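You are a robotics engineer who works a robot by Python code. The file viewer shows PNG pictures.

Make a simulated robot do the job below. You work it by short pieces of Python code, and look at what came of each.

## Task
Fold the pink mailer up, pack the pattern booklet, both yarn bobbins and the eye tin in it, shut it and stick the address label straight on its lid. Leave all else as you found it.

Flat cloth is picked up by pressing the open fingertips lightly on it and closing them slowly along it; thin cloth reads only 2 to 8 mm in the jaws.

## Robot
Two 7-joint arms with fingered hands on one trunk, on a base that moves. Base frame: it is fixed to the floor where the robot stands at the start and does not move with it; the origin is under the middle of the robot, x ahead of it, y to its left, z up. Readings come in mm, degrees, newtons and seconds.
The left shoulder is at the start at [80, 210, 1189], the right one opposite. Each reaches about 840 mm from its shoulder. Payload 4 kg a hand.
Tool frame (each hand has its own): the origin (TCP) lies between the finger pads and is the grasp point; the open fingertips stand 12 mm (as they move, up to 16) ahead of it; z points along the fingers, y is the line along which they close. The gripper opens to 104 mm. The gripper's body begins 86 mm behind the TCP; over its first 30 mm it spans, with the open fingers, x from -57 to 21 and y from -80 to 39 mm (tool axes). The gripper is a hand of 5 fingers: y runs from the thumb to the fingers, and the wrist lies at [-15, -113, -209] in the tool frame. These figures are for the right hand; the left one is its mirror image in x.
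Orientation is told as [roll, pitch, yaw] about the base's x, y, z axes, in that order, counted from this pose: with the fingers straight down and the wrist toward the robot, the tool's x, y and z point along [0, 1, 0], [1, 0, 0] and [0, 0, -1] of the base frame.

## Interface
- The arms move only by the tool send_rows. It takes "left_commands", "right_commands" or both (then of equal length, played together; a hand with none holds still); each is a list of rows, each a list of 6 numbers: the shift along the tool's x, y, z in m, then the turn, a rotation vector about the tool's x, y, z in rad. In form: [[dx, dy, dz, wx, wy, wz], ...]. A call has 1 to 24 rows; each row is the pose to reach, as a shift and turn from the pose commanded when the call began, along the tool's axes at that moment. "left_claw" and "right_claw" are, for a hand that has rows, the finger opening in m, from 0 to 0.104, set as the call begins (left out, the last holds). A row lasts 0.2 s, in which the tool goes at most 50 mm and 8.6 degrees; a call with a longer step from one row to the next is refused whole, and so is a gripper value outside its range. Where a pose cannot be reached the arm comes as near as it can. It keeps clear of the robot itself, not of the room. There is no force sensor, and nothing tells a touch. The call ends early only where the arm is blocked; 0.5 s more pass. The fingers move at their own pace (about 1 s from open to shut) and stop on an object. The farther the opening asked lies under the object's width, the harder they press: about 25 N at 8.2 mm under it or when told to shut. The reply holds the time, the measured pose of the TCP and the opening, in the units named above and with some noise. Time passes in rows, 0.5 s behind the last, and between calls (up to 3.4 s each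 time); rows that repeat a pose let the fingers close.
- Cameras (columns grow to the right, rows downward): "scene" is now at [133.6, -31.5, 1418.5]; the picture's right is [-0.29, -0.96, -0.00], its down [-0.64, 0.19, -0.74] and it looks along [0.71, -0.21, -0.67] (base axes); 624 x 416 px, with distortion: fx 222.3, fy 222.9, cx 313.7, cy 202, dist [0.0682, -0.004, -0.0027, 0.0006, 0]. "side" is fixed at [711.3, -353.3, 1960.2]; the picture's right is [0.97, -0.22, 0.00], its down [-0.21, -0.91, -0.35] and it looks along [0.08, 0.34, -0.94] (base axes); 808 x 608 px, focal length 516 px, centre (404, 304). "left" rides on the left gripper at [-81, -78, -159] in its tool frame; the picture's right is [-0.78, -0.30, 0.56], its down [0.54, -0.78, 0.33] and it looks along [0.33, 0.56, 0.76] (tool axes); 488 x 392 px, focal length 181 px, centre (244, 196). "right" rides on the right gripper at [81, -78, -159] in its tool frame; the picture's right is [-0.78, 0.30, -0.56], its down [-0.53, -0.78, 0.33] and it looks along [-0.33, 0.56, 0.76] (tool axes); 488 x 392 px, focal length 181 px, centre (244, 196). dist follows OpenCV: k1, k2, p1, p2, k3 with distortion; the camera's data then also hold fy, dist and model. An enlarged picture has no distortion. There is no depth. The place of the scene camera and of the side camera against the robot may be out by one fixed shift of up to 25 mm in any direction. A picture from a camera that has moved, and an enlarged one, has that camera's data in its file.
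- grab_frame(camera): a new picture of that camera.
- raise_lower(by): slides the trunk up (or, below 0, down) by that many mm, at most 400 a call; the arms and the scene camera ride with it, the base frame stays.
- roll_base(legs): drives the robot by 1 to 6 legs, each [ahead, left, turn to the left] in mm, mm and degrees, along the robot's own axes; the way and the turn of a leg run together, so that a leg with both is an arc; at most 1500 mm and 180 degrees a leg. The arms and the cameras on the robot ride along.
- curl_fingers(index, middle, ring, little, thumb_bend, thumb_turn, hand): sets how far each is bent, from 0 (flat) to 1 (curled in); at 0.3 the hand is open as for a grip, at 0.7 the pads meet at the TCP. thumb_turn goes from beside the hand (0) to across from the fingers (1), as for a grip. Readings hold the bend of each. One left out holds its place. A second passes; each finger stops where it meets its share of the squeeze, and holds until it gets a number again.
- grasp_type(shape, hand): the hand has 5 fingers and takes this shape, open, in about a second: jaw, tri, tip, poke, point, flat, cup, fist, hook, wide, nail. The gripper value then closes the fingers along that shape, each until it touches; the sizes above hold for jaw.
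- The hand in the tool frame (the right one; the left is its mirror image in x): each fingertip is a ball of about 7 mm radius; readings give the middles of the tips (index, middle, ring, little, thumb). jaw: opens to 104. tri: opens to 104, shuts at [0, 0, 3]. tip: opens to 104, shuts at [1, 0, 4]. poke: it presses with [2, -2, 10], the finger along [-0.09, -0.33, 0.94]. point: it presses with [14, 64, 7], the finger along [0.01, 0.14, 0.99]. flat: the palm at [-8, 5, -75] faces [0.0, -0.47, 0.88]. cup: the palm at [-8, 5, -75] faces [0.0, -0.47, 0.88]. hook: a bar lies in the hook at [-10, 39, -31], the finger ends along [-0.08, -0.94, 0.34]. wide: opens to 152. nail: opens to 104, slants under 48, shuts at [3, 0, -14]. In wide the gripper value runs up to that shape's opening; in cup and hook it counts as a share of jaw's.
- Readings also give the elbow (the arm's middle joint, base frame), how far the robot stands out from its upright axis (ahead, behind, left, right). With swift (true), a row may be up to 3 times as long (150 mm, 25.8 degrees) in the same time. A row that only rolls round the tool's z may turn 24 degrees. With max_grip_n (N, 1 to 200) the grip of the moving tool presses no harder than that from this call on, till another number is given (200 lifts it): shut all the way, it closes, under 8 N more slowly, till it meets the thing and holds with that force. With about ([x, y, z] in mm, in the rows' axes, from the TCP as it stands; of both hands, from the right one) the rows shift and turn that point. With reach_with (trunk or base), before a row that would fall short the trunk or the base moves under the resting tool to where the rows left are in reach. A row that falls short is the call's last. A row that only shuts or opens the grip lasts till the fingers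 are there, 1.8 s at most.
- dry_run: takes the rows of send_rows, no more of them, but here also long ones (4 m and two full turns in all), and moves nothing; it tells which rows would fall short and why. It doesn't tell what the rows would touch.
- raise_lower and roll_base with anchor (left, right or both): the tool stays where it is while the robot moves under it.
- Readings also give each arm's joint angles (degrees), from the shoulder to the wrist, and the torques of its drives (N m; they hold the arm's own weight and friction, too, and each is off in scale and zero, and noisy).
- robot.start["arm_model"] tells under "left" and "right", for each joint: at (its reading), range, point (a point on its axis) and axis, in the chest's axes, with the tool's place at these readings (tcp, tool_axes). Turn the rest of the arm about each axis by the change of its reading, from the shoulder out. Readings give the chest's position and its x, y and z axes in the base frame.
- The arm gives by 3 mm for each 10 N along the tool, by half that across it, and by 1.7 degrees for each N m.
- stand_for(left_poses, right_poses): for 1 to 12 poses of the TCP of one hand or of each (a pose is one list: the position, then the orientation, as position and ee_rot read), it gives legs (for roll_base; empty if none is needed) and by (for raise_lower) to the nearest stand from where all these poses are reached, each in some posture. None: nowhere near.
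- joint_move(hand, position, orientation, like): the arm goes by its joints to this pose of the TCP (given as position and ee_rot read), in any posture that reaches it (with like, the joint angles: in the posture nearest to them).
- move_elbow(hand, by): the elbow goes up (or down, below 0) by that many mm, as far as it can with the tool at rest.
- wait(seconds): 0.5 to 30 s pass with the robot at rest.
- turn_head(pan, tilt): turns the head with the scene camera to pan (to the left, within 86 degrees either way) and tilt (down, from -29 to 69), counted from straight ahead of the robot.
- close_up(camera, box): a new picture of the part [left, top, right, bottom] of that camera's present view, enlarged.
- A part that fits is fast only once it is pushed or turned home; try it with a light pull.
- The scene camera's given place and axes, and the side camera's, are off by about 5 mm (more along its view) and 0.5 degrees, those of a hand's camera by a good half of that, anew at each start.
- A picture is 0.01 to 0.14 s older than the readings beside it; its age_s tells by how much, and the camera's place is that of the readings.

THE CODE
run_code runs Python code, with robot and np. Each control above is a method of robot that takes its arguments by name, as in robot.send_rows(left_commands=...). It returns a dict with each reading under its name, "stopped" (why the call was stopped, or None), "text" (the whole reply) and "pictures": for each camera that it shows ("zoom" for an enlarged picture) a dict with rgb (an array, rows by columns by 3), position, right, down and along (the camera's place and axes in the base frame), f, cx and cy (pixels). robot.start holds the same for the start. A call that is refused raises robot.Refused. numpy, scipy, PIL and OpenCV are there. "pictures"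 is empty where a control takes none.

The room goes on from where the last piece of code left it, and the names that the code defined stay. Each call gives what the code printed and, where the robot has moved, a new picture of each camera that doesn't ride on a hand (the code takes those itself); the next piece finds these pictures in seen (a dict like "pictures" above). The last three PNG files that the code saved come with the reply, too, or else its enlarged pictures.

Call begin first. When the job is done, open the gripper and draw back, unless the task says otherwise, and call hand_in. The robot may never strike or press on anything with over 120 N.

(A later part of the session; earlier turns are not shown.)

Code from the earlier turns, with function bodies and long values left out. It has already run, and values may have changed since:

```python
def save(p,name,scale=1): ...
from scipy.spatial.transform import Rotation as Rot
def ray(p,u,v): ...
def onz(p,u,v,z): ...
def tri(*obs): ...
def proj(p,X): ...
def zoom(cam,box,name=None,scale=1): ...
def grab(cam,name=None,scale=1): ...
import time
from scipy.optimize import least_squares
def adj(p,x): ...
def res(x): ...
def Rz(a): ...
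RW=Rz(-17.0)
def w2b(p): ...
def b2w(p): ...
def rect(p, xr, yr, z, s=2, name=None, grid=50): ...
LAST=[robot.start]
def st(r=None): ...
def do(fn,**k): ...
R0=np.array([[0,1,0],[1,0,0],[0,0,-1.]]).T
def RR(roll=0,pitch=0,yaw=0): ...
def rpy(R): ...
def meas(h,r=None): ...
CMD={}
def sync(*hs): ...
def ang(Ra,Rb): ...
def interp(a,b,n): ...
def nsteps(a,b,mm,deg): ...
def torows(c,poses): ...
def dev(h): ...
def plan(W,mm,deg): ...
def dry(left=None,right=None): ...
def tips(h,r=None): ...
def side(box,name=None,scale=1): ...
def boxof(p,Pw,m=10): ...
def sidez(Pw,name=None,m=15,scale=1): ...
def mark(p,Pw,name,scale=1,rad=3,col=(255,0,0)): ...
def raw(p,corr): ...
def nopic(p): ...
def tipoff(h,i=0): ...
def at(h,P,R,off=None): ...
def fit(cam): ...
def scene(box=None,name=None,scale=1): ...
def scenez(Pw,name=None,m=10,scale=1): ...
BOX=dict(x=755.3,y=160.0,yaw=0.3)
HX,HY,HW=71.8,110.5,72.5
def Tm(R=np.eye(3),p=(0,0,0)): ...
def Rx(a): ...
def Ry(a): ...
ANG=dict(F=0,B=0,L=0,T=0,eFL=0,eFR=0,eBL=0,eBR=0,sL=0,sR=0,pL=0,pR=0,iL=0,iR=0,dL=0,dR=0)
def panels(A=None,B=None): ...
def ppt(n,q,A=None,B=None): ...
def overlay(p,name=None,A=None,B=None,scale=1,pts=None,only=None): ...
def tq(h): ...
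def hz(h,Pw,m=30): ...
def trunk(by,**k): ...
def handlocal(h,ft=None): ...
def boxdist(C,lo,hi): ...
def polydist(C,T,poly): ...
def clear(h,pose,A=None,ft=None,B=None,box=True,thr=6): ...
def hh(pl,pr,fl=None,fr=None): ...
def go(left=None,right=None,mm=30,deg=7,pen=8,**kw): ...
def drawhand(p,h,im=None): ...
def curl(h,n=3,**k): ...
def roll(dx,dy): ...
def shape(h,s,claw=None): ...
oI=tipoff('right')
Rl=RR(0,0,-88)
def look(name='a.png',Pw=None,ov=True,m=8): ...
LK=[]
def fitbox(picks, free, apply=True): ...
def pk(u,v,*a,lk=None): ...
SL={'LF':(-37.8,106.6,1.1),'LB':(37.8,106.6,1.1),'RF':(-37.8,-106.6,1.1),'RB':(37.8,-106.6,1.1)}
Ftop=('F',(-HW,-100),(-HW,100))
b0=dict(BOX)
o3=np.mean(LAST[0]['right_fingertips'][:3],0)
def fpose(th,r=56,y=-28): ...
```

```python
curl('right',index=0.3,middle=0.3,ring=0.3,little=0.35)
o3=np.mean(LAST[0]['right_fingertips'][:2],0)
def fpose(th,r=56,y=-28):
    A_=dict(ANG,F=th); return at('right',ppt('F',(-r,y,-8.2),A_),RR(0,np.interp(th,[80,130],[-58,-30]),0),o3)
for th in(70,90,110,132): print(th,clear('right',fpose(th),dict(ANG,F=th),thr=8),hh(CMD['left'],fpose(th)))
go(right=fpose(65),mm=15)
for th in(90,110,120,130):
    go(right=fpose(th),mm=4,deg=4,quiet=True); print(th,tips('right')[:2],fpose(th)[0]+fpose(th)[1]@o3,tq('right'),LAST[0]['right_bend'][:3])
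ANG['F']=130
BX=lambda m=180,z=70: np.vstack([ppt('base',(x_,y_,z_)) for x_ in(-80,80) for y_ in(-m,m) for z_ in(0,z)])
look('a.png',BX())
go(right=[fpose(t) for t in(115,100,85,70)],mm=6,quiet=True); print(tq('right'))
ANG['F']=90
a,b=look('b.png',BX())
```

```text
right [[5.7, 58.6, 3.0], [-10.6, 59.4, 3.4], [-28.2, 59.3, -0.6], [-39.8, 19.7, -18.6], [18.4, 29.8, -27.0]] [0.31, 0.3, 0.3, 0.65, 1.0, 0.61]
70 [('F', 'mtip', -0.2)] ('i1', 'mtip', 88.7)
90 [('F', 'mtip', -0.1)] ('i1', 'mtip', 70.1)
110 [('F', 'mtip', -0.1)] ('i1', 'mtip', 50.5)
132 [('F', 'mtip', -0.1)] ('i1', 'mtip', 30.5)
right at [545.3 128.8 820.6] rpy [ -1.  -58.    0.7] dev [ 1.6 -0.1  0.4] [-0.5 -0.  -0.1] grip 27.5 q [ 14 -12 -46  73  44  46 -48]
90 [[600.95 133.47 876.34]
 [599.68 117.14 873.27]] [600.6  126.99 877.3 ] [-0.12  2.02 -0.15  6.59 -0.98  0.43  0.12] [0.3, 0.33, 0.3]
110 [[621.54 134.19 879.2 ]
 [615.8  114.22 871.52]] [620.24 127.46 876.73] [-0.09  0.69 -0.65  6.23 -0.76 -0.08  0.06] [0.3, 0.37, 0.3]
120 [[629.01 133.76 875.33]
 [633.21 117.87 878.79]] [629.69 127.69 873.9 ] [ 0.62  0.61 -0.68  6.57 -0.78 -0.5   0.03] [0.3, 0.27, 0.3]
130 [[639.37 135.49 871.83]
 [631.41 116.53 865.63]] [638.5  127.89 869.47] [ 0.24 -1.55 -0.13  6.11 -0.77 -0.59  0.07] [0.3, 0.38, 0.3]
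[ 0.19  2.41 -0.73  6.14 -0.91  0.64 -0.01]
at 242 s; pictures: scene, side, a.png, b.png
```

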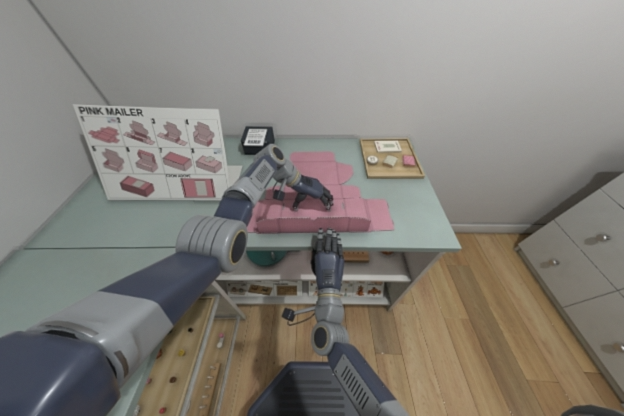

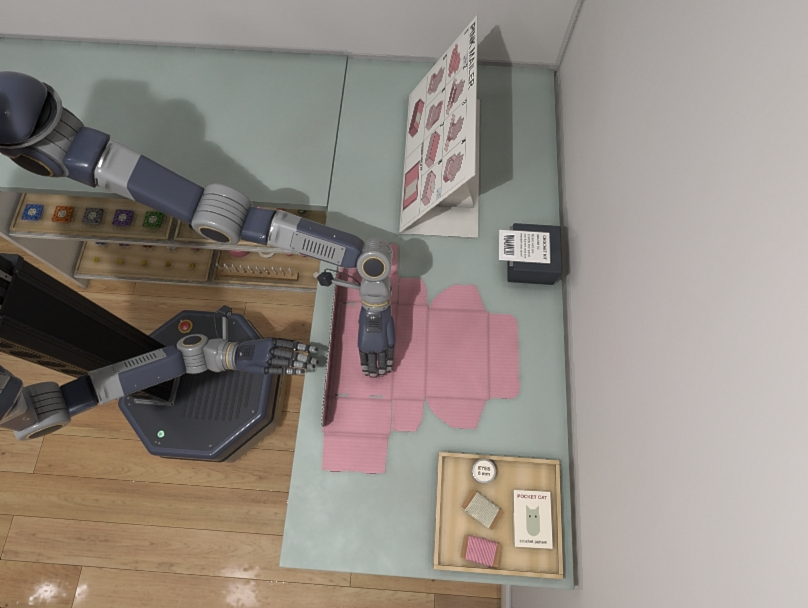

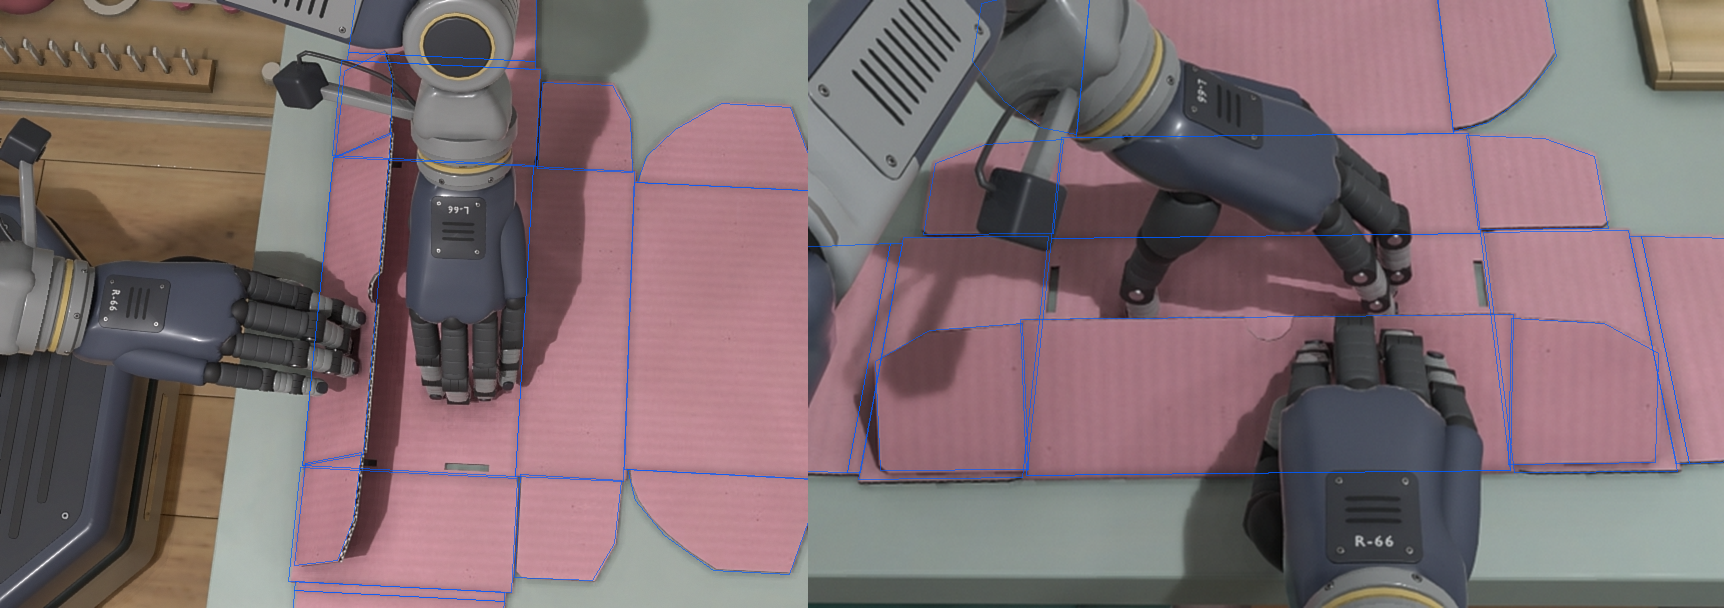

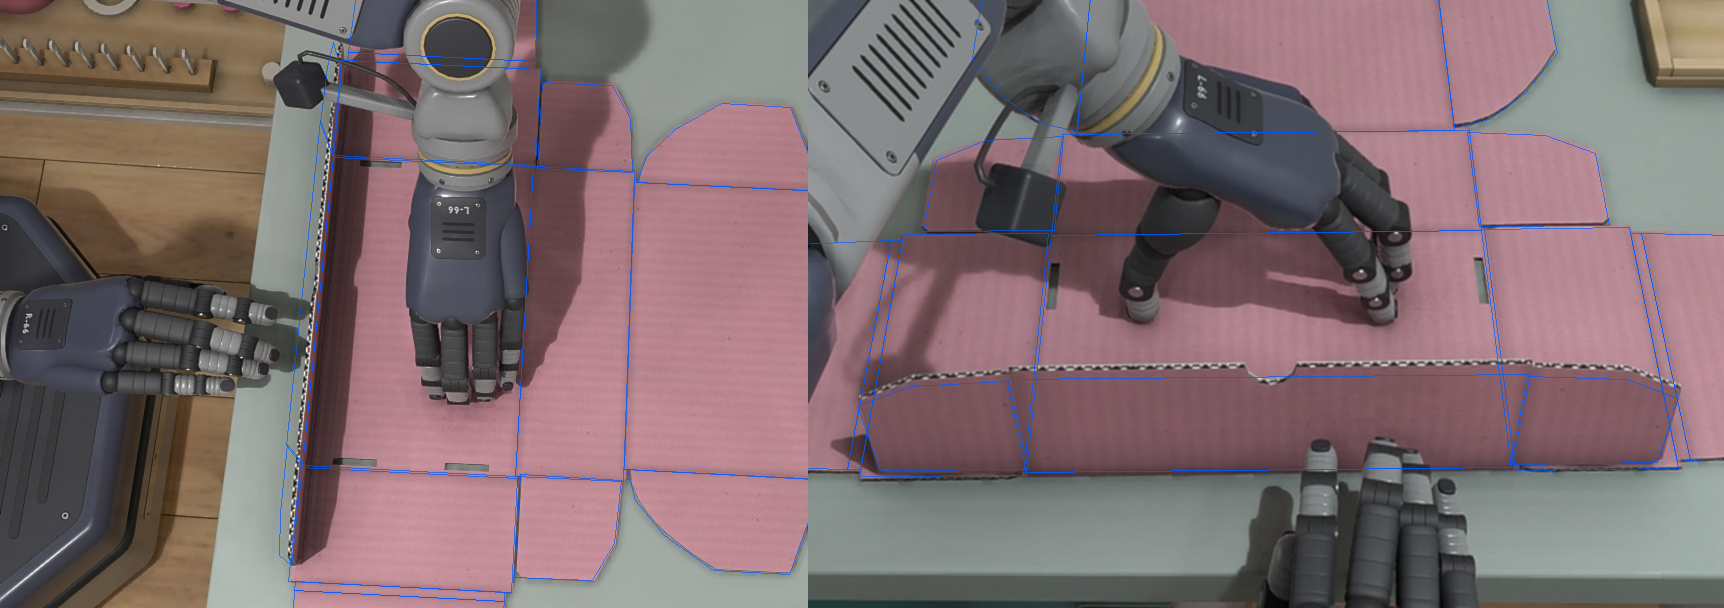

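```python
fitbox([pk(354,461,'base',SL['RF']),pk(466,467.5,'base',SL['RB']),pk(381,163.5,'base',SL['LF']),pk(1053,286,'base',SL['LB']),pk(1481,280,'base',SL['RB']),pk(1150,366,*Ftop),pk(1400,363,*Ftop),pk(306,400,*Ftop),pk(329,150,*Ftop)],['x','y','yaw','F'])
AM=robot.start['arm_model']
def fk(h,q,full=False):
    m=AM[h];T=np.eye(4);Js=[]
    for a,p,q0,qi in zip(m['axis'],m['point'],m['at'],q):
        a=np.array(a);a=a/np.linalg.norm(a);p=np.array(p);t=np.radians(qi-q0)
        Js.append((T[:3,:3]@a,T[:3,:3]@p+T[:3,3]))
        K=np.array([[0,-a[2],a[1]],[a[2],0,-a[0]],[-a[1],a[0],0]]);Rm=np.eye(3)+np.sin(t)*K+(1-np.cos(t))*K@K
        T=T@Tm(Rm,p-Rm@p)
    P_=T[:3,:3]@np.array(m['tcp'])+T[:3,3];R_=T[:3,:3]@np.array(m['tool_axes']).T
    return (P_,R_,Js) if full else (P_,R_)
def chest():
    r=LAST[0];return b2w(r['chest position']),RW.T@Rz(r['robot x, y, heading'][2])
def ik(h,pose,q0=None,ch=None,it=60,margin=4):
    cp,cR=ch or chest();Pt=cR.T@(pose[0]-cp);Rt=cR.T@pose[1];q=np.array(LAST[0][h+'_joint angles'] if q0 is None else q0,float);rg=np.array(AM[h]['range'])+[margin,-margin]
    mid=rg.mean(1);span=rg[:,1]-rg[:,0]
    for i in range(it):
        P_,R_,Js=fk(h,q,True);e=np.r_[(Pt-P_)/300,Rot.from_matrix(Rt@R_.T).as_rotvec()]
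        if np.linalg.norm(e)<2e-3 and i>3: break
        J=np.array([np.r_[np.cross(a,P_-p)/300,a] for a,p in Js]).T
        for _ in range(2):
            Ji=J.T@np.linalg.inv(J@J.T+2e-3*np.eye(6));dq=np.degrees(Ji@e+(np.eye(7)-Ji@J)@(-(q-mid)/span*0.1))
            lock=((q>=rg[:,1])&(dq>0))|((q<=rg[:,0])&(dq<0))
            if not lock.any(): break
            J[:,lock]=0
        q=np.clip(q+dq*min(1,20/max(np.abs(dq).max(),1e-9)),rg[:,0],rg[:,1])
    P_,R_,Js=fk(h,q,True)
    return q,np.linalg.norm(Pt-P_),ang(R_,Rt),cp+cR@Js[3][1]
for h in('left','right'):
    P_,R_=fk(h,LAST[0][h+'_joint angles']);cp,cR=chest();print(cp+cR@P_-meas(h)[0],ang(cR@R_,meas(h)[1]))
go(right=([480,20,900],RR(0,-30,10)),left=([692,165,930],Rl))
shape('right','point')
FT={}
def mirror(ft): return (np.array(ft)*[-1,1,1]).tolist()
FT['point']=LAST[0]['right_fingertips']
FT['jaw']=[[6.0,57.8,3.1],[-10.6,59.3,4.1],[-27.9,59.0,-0.1],[-42.5,57.9,-19.0],[-0.1,-58.9,1.8]]
def ftof(h,s): return FT[s] if h=='right' else mirror(FT[s])
def minclear(h,pose,As,ft,skip=('base',),skipparts=()):
    Cl,rad,nm=handlocal(h,ft);C=pose[0]+Cl@pose[1].T;best=(1e9,)
    keep=np.array([n not in skipparts for n in nm])
    for PP in As:
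        for k,(T,poly) in PP.items():
            d=polydist(C,T,poly)-rad
            if k in skip: d=np.where(keep,d,1e9)
            i=d.argmin()
            if d[i]<best[0]: best=(round(float(d[i]),1),k,nm[i])
    return best
ft=ftof('left','point');As=[panels(dict(ANG,B=b_,L=l_)) for b_,l_ in((126,20),(126,0),(100,20))]
t=time.time();res_=[]
for x_,y_ in((-50,60),(-40,90),(-50,0),(-55,-50),(-25,100),(-45,100)):
    out=[]
    for ro in(-60,-40,-20,0,20):
      for pi in(-40,-25,-10,5):
        for ya in(-90,-70,-50,-30,0):
            ps=at('left',ppt('base',(x_,y_,8.2)),RR(0,0,0),ft[0]);R_=Rz(ya)@Ry(pi)@Rx(ro)@R0;ps=at('left',ppt('base',(x_,y_,8.2)),R_,ft[0])
            out.append((minclear('left',ps,As,ft,('base','sL'),('itip','i3')),ro,pi,ya))
    out.sort(key=lambda o:-o[0][0]);print(x_,y_,out[:3])
print(time.time()-t)
```

```text
{'x': 680.0, 'y': 157.2, 'yaw': 1.5, 'F': 96.1} res mm [-0.1  0.5  0.2 -0.3 -0.6  0.3  0.1 -0.4 -0.6  0.1 -0.9 -0.9  1.3  0. ]
[-2.24  3.12  1.27] 0.20407017642266936
[-3.15  1.15  2.31] 0.3173415130602759
left at [694.4 163.9 930.8] rpy [  0.   -0.8 -88.2] dev [ 2.4 -1.1  0.8] [-0.8 -0.  -0.2] grip 101.2 q [ -8  63  -3  34  39 -88 -76]
right at [478.9  20.9 899. ] rpy [ -0.5 -30.1  10. ] dev [-1.1  0.9 -1. ] [-0.4 -0.2 -0.3] grip 27.7 q [ 24 -35 -19 124  25 -29 -39]
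right [[13.7, 63.2, -0.3], [-9.2, -6.4, -57.7], [-24.1, -9.5, -61.9], [-37.0, -10.1, -66.0], [17.5, 30.5, -27.6]] [0.29, 1.0, 1.0, 1.0, 0.99, 0.88]
-50 60 [((-6.1, 'F', 'i2'), 0, -40, -30), ((-6.2, 'F', 'i2'), -20, -25, 0), ((-6.2, 'F', 'i2'), 20, -40, -50)]
-40 90 [((3.4, 'dL', 'palm'), 0, -25, -90), ((-3.1, 'sL', 'r1'), -20, -25, -70), ((-3.9, 'dL', 'palm'), -20, -10, -70)]
-50 0 [((-6.1, 'F', 'i2'), 0, -40, -30), ((-6.2, 'F', 'i2'), -20, -25, 0), ((-6.2, 'F', 'i2'), 20, -40, -50)]
-55 -50 [((-5.8, 'F', 'i2'), -20, -40, 0), ((-5.8, 'F', 'i2'), 20, -25, -30), ((-5.9, 'F', 'i2'), 0, -25, 0)]
-25 100 [((2.5, 'eFL', 't1'), 0, -25, -70), ((1.6, 'dL', 'palm'), -40, 5, -50), ((-0.0, 'sL', 't2'), 20, -25, -90)]
-45 100 [((3.7, 'sL', 't2'), 0, -25, -90), ((-1.2, 'eFL', 't2'), -20, -10, -70), ((-3.1, 'sL', 'r1'), -20, -25, -70)]
3.274127960205078
at 248 s; pictures: scene, side
```

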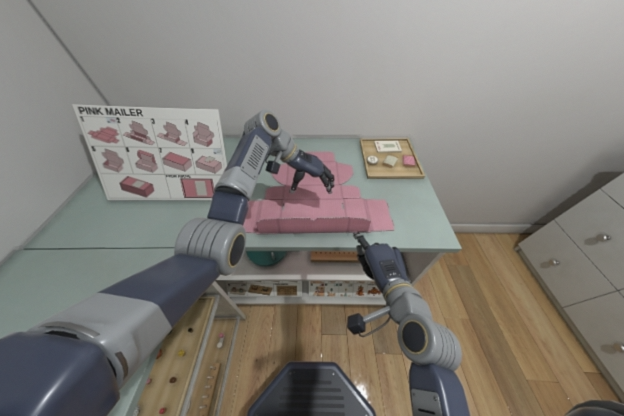

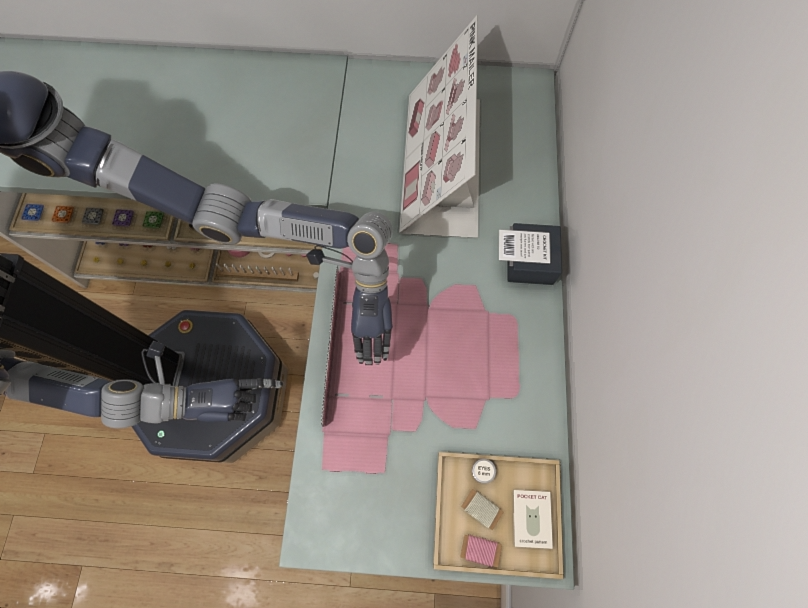

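```python
go(left=([640,200,960],RR(0,0,-30)),quiet=True)
roll(70,0)
G=ppt('F',(-45,35,0)); Rg=RR(0,0,1.5)
go(left=[(G+[0,0,90],Rg)],left_claw=0.045); go(left=[(G+[0,0,90],Rg)],quiet=True); print(LAST[0]['left_fingertips'])
print(clear('left',(G,Rg),thr=20))
go(left=(G,Rg),mm=15)
go(left=[(G,Rg)]*4,left_claw=0.0,max_grip_n=15); print(LAST[0]['left_fingertips'],LAST[0]['left_bend'])
pl=grab('left','b.png',2)
```

```text
base [147.24 157.32   0.  ] -17.0 None [array([3.3, 3.3, 0.8]), array([ 1.5,  4.1, -0.1])]
left at [618.1 194.  956.6] rpy [-0.8 -0.3  1.5] dev [6.  3.6 0.6] [-0.8 -0.3 -0. ] grip 42.5 q [-26  24  -6 107 -17 -97  26]
[[-5.6, 30.2, 4.2], [11.2, 28.7, 3.7], [26.9, 31.3, 0.3], [43.3, 31.8, -12.2], [0.0, -29.8, 2.5]]
[('F', 'i1', 15.8)]
left at [616.3 193.8 866.5] rpy [-0.7 -0.2  1.4] dev [4.2 3.5 0.5] [-0.7 -0.2 -0.1] grip 44.7 q [-25  13  -6 100 -18 -80  31]
left at [616.5 193.9 866.7] rpy [-0.7 -0.2  1.4] dev [4.5 3.6 0.7] [-0.7 -0.2 -0.1] grip 0.0 q [-25  13  -6 100 -18 -80  31]
[[-7.6, 4.6, 4.4], [10.2, 4.8, 2.1], [27.5, 3.2, 0.0], [41.6, 1.1, -13.5], [0.0, -8.0, 2.3]] [0.7, 0.71, 0.71, 0.72, 0.69, 1.0]
at 259 s; pictures: scene, side, b.png
```

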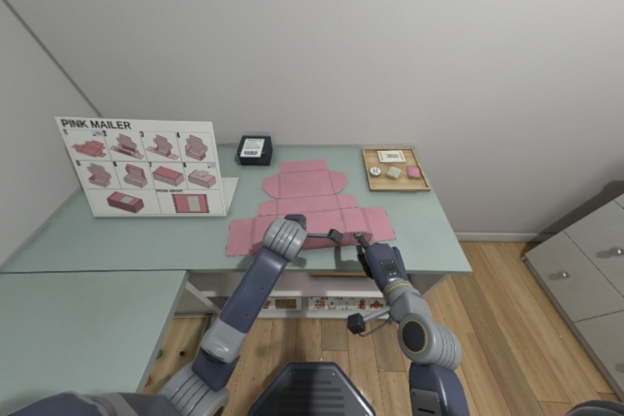

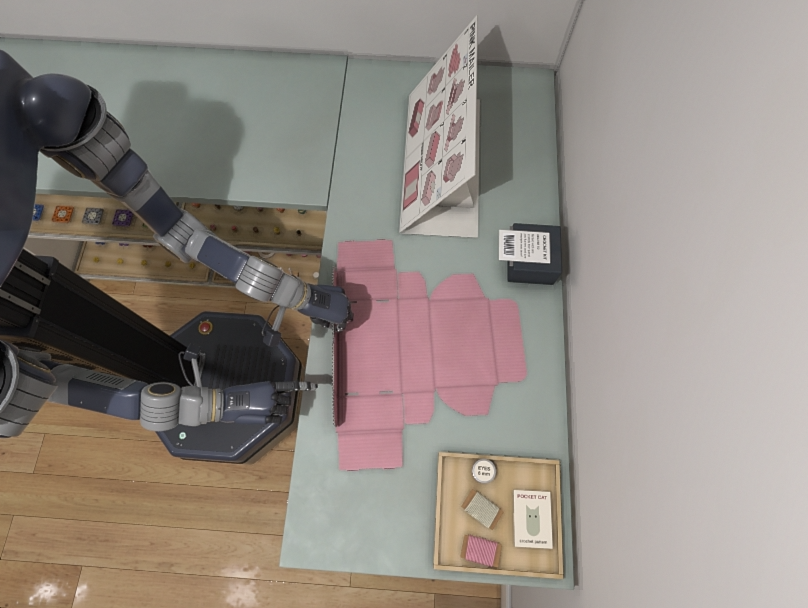

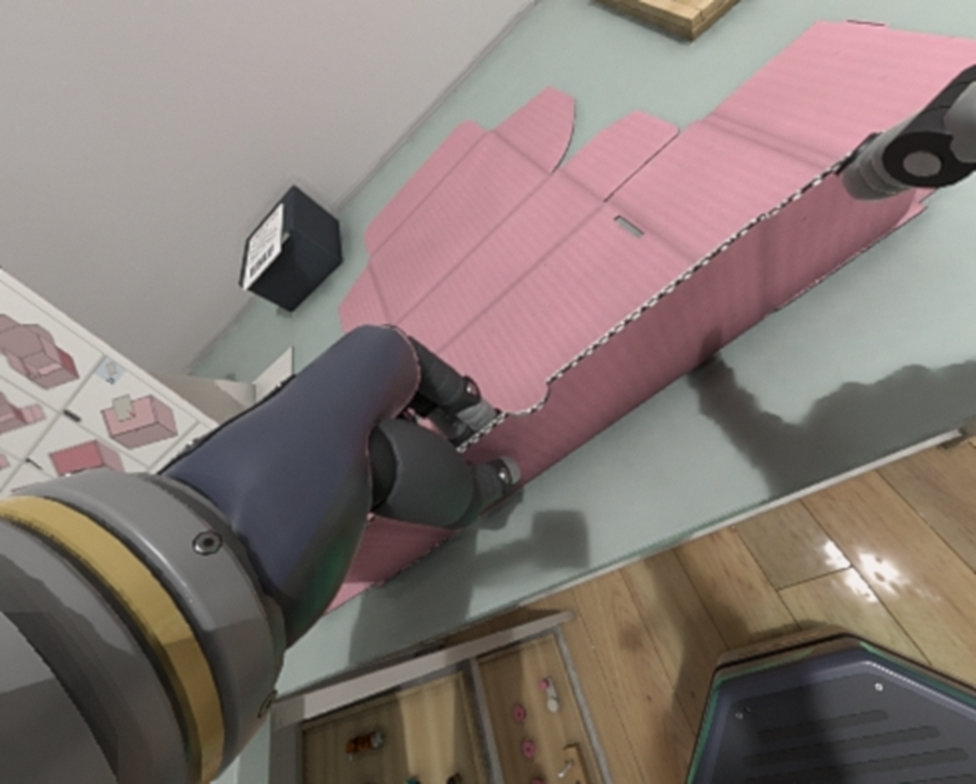

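```python
go(right=[([500,0,920],RR(0,-30,10)),([600,-200,960],RR(0,-30,45))]); sync('right')
print(tips('left'))
Rg2=RR(0,-12,-3.5); G2=np.array([575,205,905.])
go(left=[(G+[0,0,8],Rg),(G2,Rg2)],mm=8,deg=2)
Rg3=RR(0,-28,-3.5); G3=np.array([555,205,935.])
go(left=(G3,Rg3),mm=6,deg=2);print(LAST[0]['left_fingertips'],LAST[0]['left_bend'])
a,b=look('a.png',np.array([[520,-120,820],[1050,-120,820],[520,450,950],[1050,450,950]]),ov=False)
```

```text
right at [ 604.  -196.8  961.3] rpy [ -0.3 -29.9  44.8] dev [4.  3.2 1.3] [-0.3 -0.1 -0.3] grip 96.0 q [  24   30   38   86   54 -115  -79]
[[621.47 187.32 862.89]
 [620.97 203.73 863.99]
 [617.94 220.9  866.77]
 [617.15 234.84 879.69]
 [609.26 191.83 863.18]]
left at [579.2 206.5 905.9] rpy [ -0.7 -12.1  -3.2] dev [4.2 1.5 0.9] [-0.7 -0.1  0.2] grip 0.0 q [-26  -1  -8 116 -24 -72  30]
left at [560.9 208.5 935.8] rpy [ -0.9 -28.3  -3.4] dev [5.9 3.5 0.8] [-0.8 -0.3 -0.3] grip 0.0 q [-30 -14 -12 122 -44 -56  44]
[[-3.4, 6.5, 3.8], [11.0, 2.4, 2.5], [26.5, 1.1, -0.4], [41.6, 1.1, -13.5], [0.1, -7.9, 3.0]] [0.7, 0.71, 0.72, 0.72, 0.69, 1.0]
at 267 s; pictures: scene, side, a.png
```

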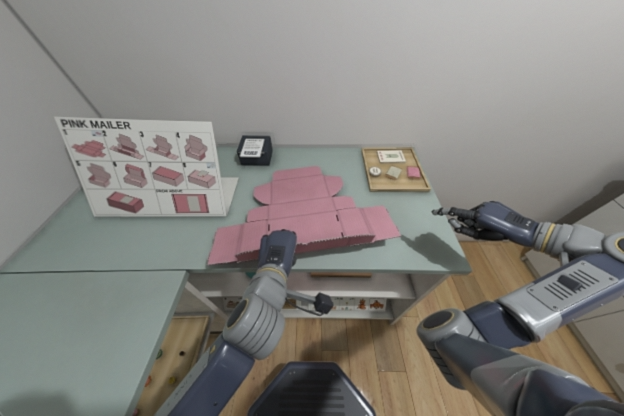

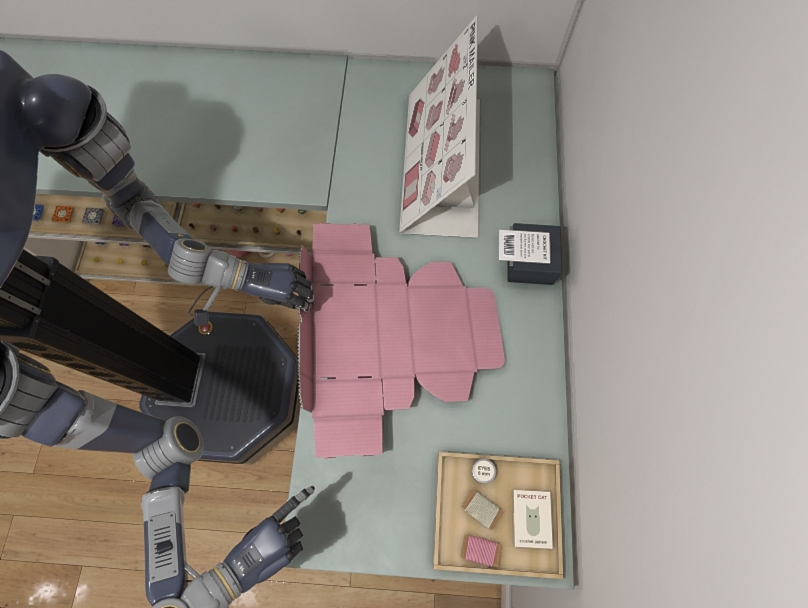

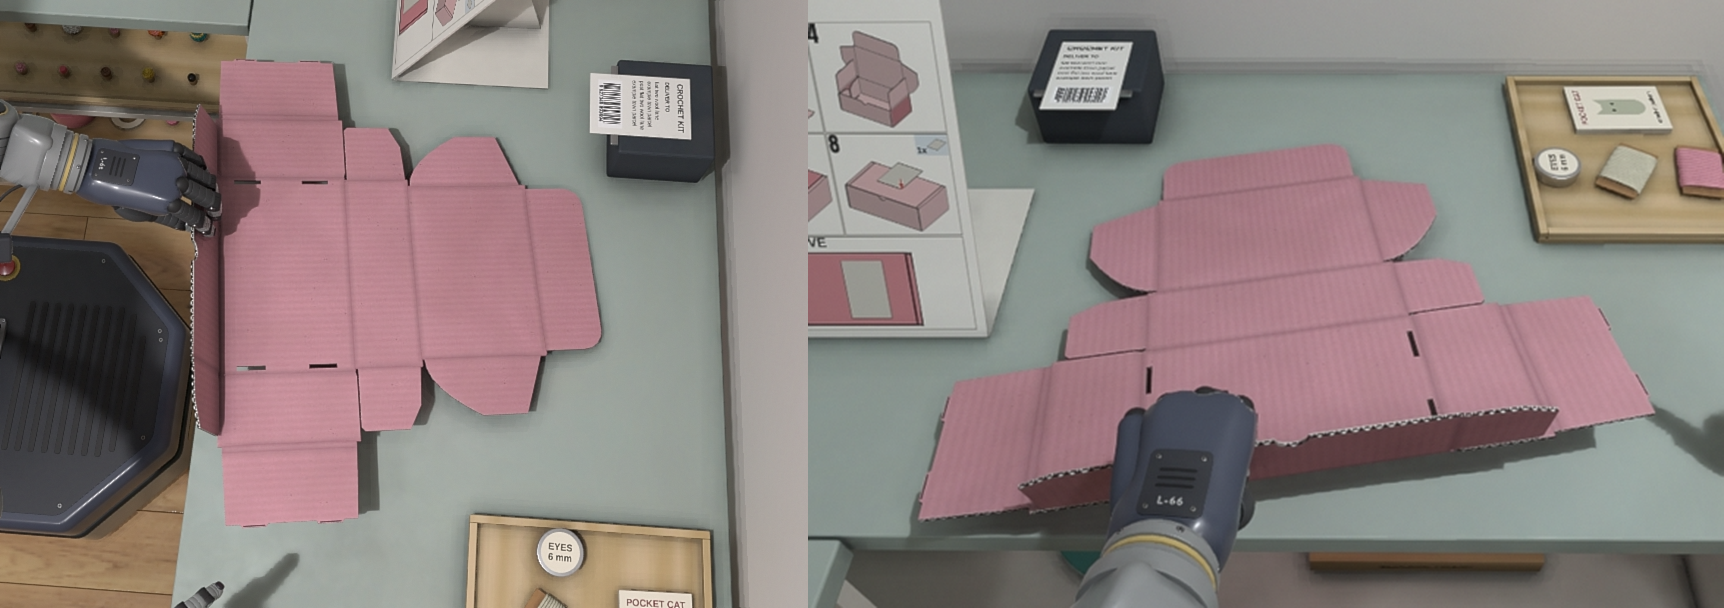

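```python
BOX.update(z=821.3,pitch=0,roll=0)
import inspect
def panels(A=None,B=None):
    A=A or ANG;B=B or BOX
    T0=Tm(Rz(B['yaw'])@Ry(B.get('pitch',0))@Rx(B.get('roll',0)),(B['x'],B['y'],B.get('z',821.3))); out={}
    def add(n,T,poly): out[n]=(T,np.array([[*q,0] for q in poly],float))
    add('base',T0,[(-HX,-HY),(HX,-HY),(HX,HY),(-HX,HY)])
    TF=T0@Tm(Ry(A['F']),(-HX,0,0)); add('F',TF,[(0,-HY),(0,HY),(-HW,HY),(-HW,-HY)])
    TB=T0@Tm(Ry(-A['B']),(HX,0,0)); add('B',TB,[(0,-HY),(0,HY),(HW,HY),(HW,-HY)])
    TL=TB@Tm(Ry(-A['L']),(HW,0,0)); add('L',TL,[(0,-102.5),(0,102.5),(140,102.5),(140,-102.5)])
    TT=TL@Tm(Ry(-A['T']),(140,0,0)); add('T',TT,[(0,-98),(0,98),(52,98),(63,93),(67,82),(67,-82),(63,-93),(52,-98)])
    for s,n in((1,'L'),(-1,'R')):
        add('eF'+n,TF@Tm(Rx(s*A['eF'+n]),(0,s*109.5,0)),[(-3,0),(-3,s*67),(-54,s*67),(-68,s*42),(-71,0)])
        add('eB'+n,TB@Tm(Rx(s*A['eB'+n]),(0,s*109.5,0)),[(3,0),(3,s*67),(54,s*67),(68,s*42),(71,0)])
        add('d'+n,TL@Tm(Rx(s*A['d'+n]),(0,s*102.5,0)),[(2,0),(8,s*20),(28,s*42),(61,s*63.5),(111,s*63.5),(134,0)])
        TS=T0@Tm(Rx(s*A['s'+n]),(0,s*112,0)); add('s'+n,TS,[(-73,0),(73,0),(73,s*74.5),(-73,s*74.5)])
        TP=TS@Tm(Rx(s*A['p'+n]),(0,s*74.5,0)); add('p'+n,TP,[(-69,0),(69,0),(69,s*6),(-69,s*6)])
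        add('i'+n,TP@Tm(Rx(s*A['i'+n]),(0,s*6,0)),[(-69,0),(69,0),(66,s*72),(-66,s*72)])
    return out
def Rz(a): c,s=np.cos(np.radians(a)),np.sin(np.radians(a)); return np.array([[c,-s,0],[s,c,0],[0,0,1.]])
def Ry(a): c,s=np.cos(np.radians(a)),np.sin(np.radians(a)); return np.array([[c,0,s],[0,1,0],[-s,0,c]])
def Rx(a): c,s=np.cos(np.radians(a)),np.sin(np.radians(a)); return np.array([[1,0,0],[0,c,-s],[0,s,c]])
BOX.update(x=640,y=180,z=880,yaw=7,pitch=8)
fitbox([pk(250,368,'base',SL['RF']),pk(322,366,'base',SL['RB']),pk(247,182,'base',SL['LF']),pk(314,182,'base',SL['LB']),pk(1149,379,'base',SL['LB']),pk(1413,343,'base',SL['RB']),
 pk(1400,427,*Ftop),pk(195,330,*Ftop),pk(530,411,'dR',(111,-63.5)),pk(1426,184,'dR',(111,-63.5)),pk(497,137,'dL',(111,63.5)),pk(1093,228,'dL',(111,63.5)),pk(419,398,'eBR',(68,-42)),pk(1472,265,'eBR',(54,-67)),pk(1250,153,'T',(67,-50),(67,50)),pk(593,270,'T',(67,-50),(67,50))],['x','y','z','yaw','pitch','roll','F','B','L'])
print(ppt('dR',(90,-40,0)),ppt('dR',(61,-63,0)),ppt('T',(67,0,0)),ppt('base',(-HX,0,0)))
a,b=look('a.png')
```

```text
{'x': 643.1, 'y': 182.3, 'z': 876.6, 'yaw': 8.0, 'pitch': 5.8, 'roll': -2.7, 'F': 75.3, 'B': -3.7, 'L': 1.0} res mm [ 0.3 -0.2  0.6 -1.5  0.4  1.7  0.6  0.  -1.6  0.8 -2.2  0.5 -0.8  0.8 -2.5  1.6 -0.4 -1.1 -3.  -0.1  0.7 -2.1  1.8  5.5 -3.5 -1.4 -0.2  1.4]
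[893.44  73.53 850.66] [868.36  46.85 856.05] [987.45 230.3  826.54] [572.42 172.35 883.92]
at 267 s; pictures: a.png
```

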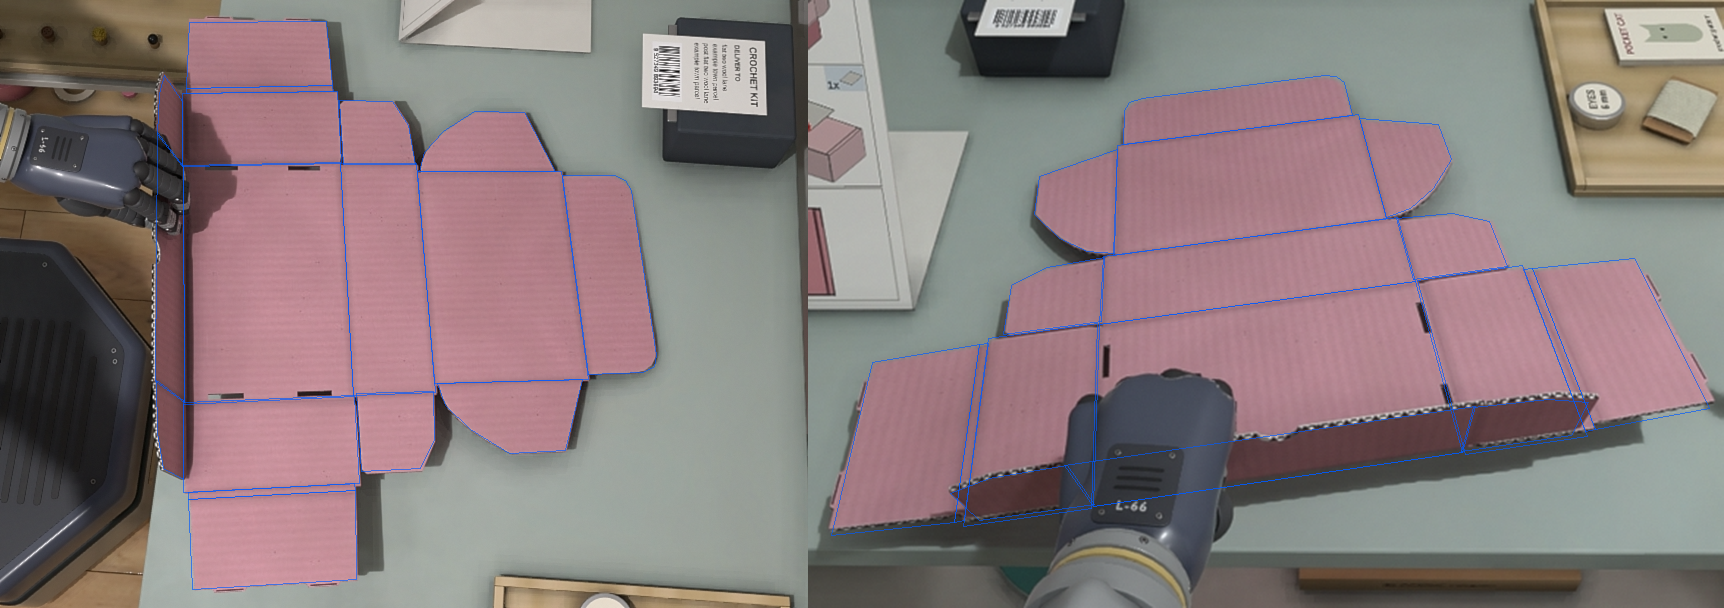

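```python
Rg4=RR(0,-30,-11); G4=np.array([552,200,990.])
go(left=(G4,Rg4),mm=6,deg=2);print(LAST[0]['left_fingertips'],LAST[0]['left_bend'])
curl('right',index=0.08); oI=tipoff('right'); FT['long']=LAST[0]['right_fingertips']
BOX.update(x=637,y=165,z=931,yaw=0.5)
a,b=look('a.png')
```

```text
left at [557.2 204.8 989.7] rpy [ -0.6 -30.3 -10.5] dev [ 5.2  4.8 -0.3] [-0.6 -0.2  0.2] grip 0.0 q [-30 -12  -9 131 -31 -58  28]
[[-7.6, 4.4, 3.9], [10.6, 3.3, 1.3], [28.0, 2.1, -0.3], [42.4, 3.4, -12.5], [-1.2, -8.9, 3.0]] [0.7, 0.71, 0.71, 0.72, 0.69, 1.0]
right [[10.1, 89.0, -15.5], [-9.2, -8.0, -57.3], [-24.1, -9.5, -61.9], [-37.0, -10.1, -66.0], [17.5, 30.5, -27.6]] [0.07, 1.0, 1.0, 1.0, 0.99, 0.88]
at 271 s; pictures: scene, side, a.png
```

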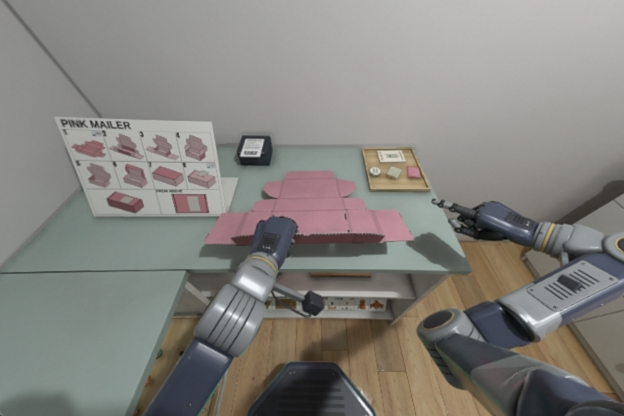

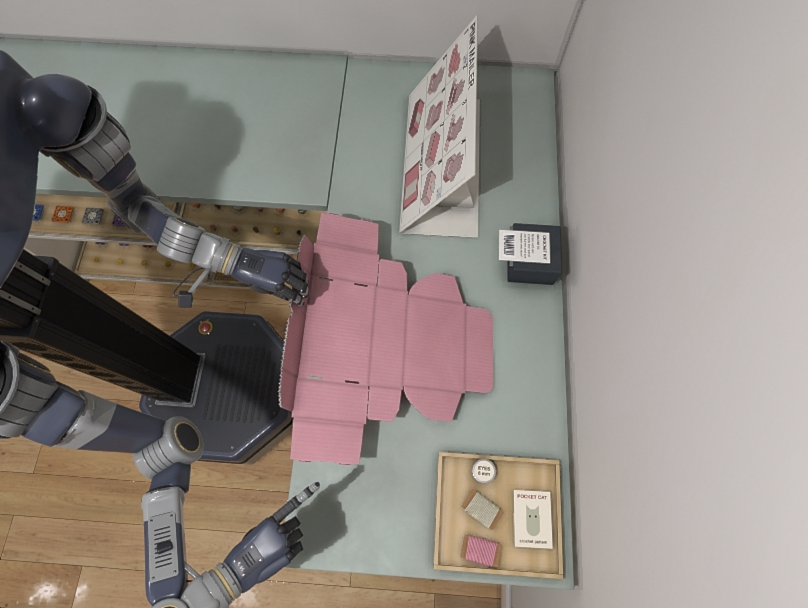

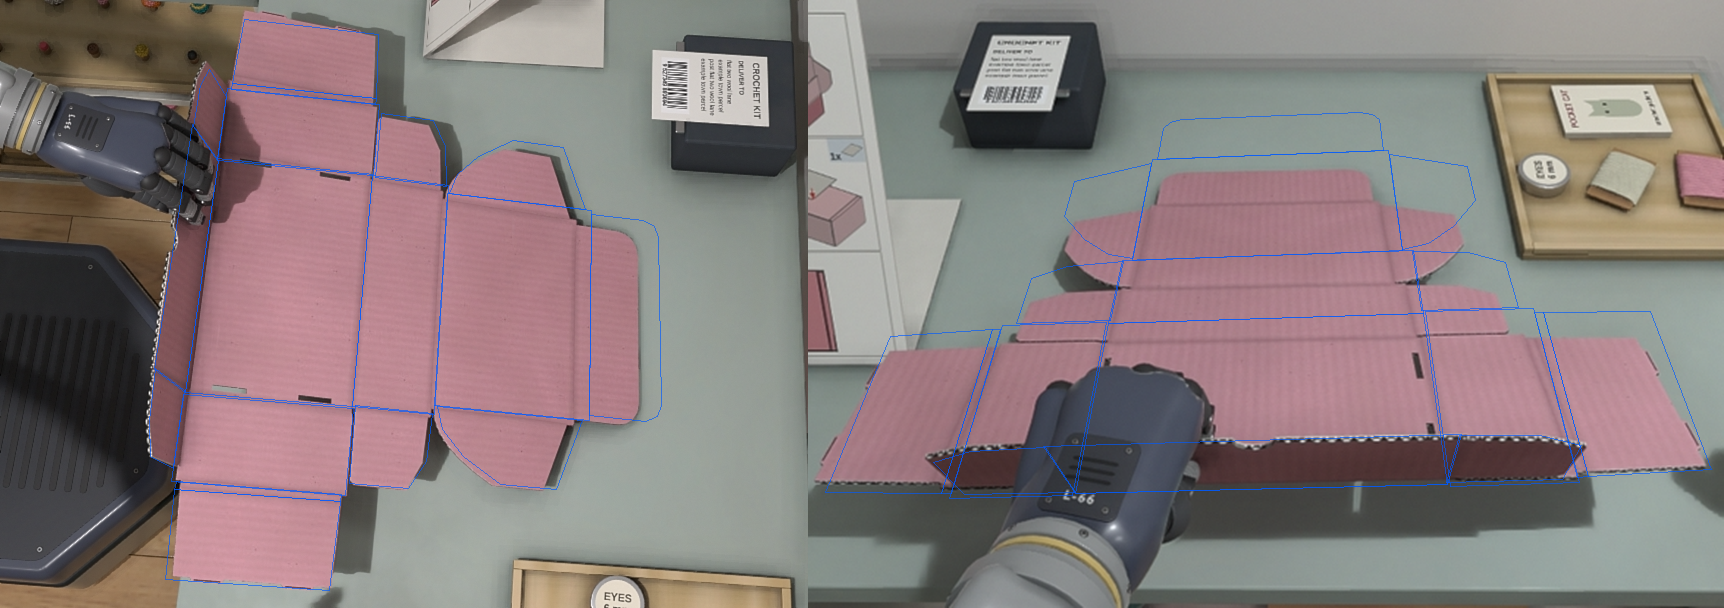

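```python
fitbox([pk(229,389,'base',SL['RF']),pk(315,399,'base',SL['RB']),pk(257,164,'base',SL['LF']),pk(335,176,'base',SL['LB']),pk(1431,429,'base',SL['RF']),pk(1418,365,'base',SL['RB']),
 pk(1400,439,*Ftop),pk(158,340,*Ftop),pk(545,486,'dR',(111,-63.5)),pk(1456,214,'dR',(111,-63.5)),pk(555,156,'dL',(111,63.5)),pk(1072,228,'dL',(111,63.5)),pk(1510,331,'eBR',(3,-67)),pk(1250,171,'T',(67,-50),(67,50)),pk(638,330,'T',(67,-50),(67,50)),pk(174,576,'iR',(-66,-72)),pk(1705,467,'iR',(-66,-72)),pk(816,481,'iL',(-66,72))],['x','y','z','yaw','pitch','roll','F','B','L'])
print(ppt('dR',(90,-40,0)),ppt('dR',(61,-63,0)),ppt('T',(67,0,0)),ppt('base',(-HX,0,0)))
a,b=look('a.png')
```

```text
{'x': 637.6, 'y': 167.9, 'z': 923.6, 'yaw': 1.0, 'pitch': 16.6, 'roll': -1.2, 'F': 59.8, 'B': -1.0, 'L': 1.2} res mm [ 1.3  0.3  1.1 -0.  -0.9 -0.2  0.5  0.7 -0.7  4.4 -1.9 -1.5 -1.2  1.2 -0.4  3.8 -2.2  0.  -5.4  1.5  2.5 -4.4 -2.3 -0.   0.3 -0.5 -0.1  0.9 -1.
 -2.4 -1.2  0.6]
[865.17  29.43 858.71] [837.89   5.95 867.33] [974.07 173.86 822.95] [568.77 166.72 944.11]
at 271 s; pictures: a.png
```

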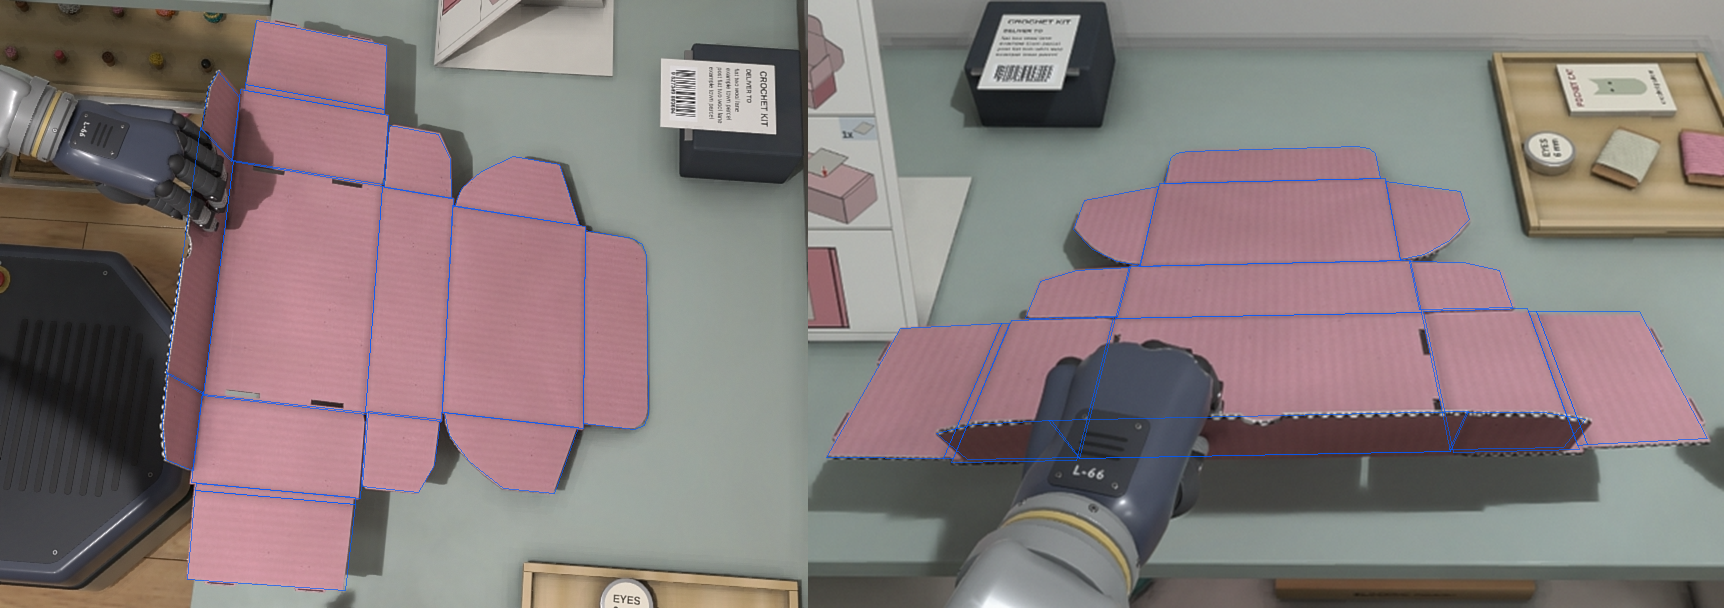

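```python
shape('right','flat'); FT['flat']=LAST[0]['right_fingertips']; oI=tipoff('right')
sync('right')
for pi in(-35,-40,-45):
  for ro in(0,10):
    R_=Rz(88)@Ry(pi)@Rx(ro)@R0
    print(pi,ro,[clear('right',at('right',[828,y_,836],R_,oI),thr=12) for y_ in(-20,65)], ik('right',at('right',[828,65,836],R_,oI))[:3])
```

```text
right [[11.3, 95.6, -25.4], [-10.0, 107.3, -19.7], [-32.1, 97.4, -24.6], [-54.3, 75.8, -35.8], [39.9, 55.7, -45.9]] [0.0, 0.0, 0.0, 0.0, 0.7, 0.0]
-35 0 [[('table', 'cuff', -17.8), ('tray', 'cuff', -23.7)], [('table', 'cuff', -17.8), ('tray', 'cuff', -23.7), ('L', 'rtip', 11.0), ('dR', 'l1', 6.6)]] (array([  12.91,   56.32,   25.34,    8.86,   42.74,  -81.32, -122.29]), np.float64(85.6898655180504), np.float64(14.361081866517384))
-35 10 [[('table', 'cuff', -22.9), ('tray', 'cuff', -42.4)], [('table', 'cuff', -22.9), ('tray', 'cuff', -42.4)]] (array([  12.35,   57.08,   23.88,    8.86,   40.6 ,  -85.35, -116.36]), np.float64(101.5946813916249), np.float64(17.27237609520337))
-40 0 [[('table', 'cuff', -34.3), ('tray', 'palm', -24.7)], [('table', 'cuff', -34.3), ('tray', 'wrist', -34.6), ('L', 'rtip', 10.9), ('dR', 'ltip', 10.2)]] (array([  12.92,   54.73,   27.26,    8.86,   44.9 ,  -82.34, -123.82]), np.float64(93.10770860439132), np.float64(15.562265671931547))
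-40 10 [[('table', 'cuff', -39.0), ('tray', 'cuff', -42.5)], [('table', 'cuff', -39.0), ('tray', 'wrist', -55.1)]] (array([  12.39,   55.57,   25.68,    8.86,   42.7 ,  -86.3 , -118.04]), np.float64(108.84693528376222), np.float64(18.440583087832668))
-45 0 [[('table', 'cuff', -50.6), ('tray', 'wrist', -23.9)], [('table', 'wrist', -51.2), ('tray', 'wrist', -34.6), ('L', 'rtip', 10.7), ('dR', 'rtip', 10.3)]] (array([  12.78,   53.18,   29.18,    8.86,   47.04,  -83.41, -125.16]), np.float64(100.66369175685013), np.float64(16.794843737177253))
-45 10 [[('table', 'wrist', -53.0), ('tray', 'wrist', -32.0)], [('table', 'wrist', -56.4), ('tray', 'wrist', -44.1)]] (array([  12.28,   54.09,   27.49,    8.86,   44.77,  -87.31, -119.55]), np.float64(116.23860536233096), np.float64(19.639125758462253))
at 274 s; pictures: scene, side
```

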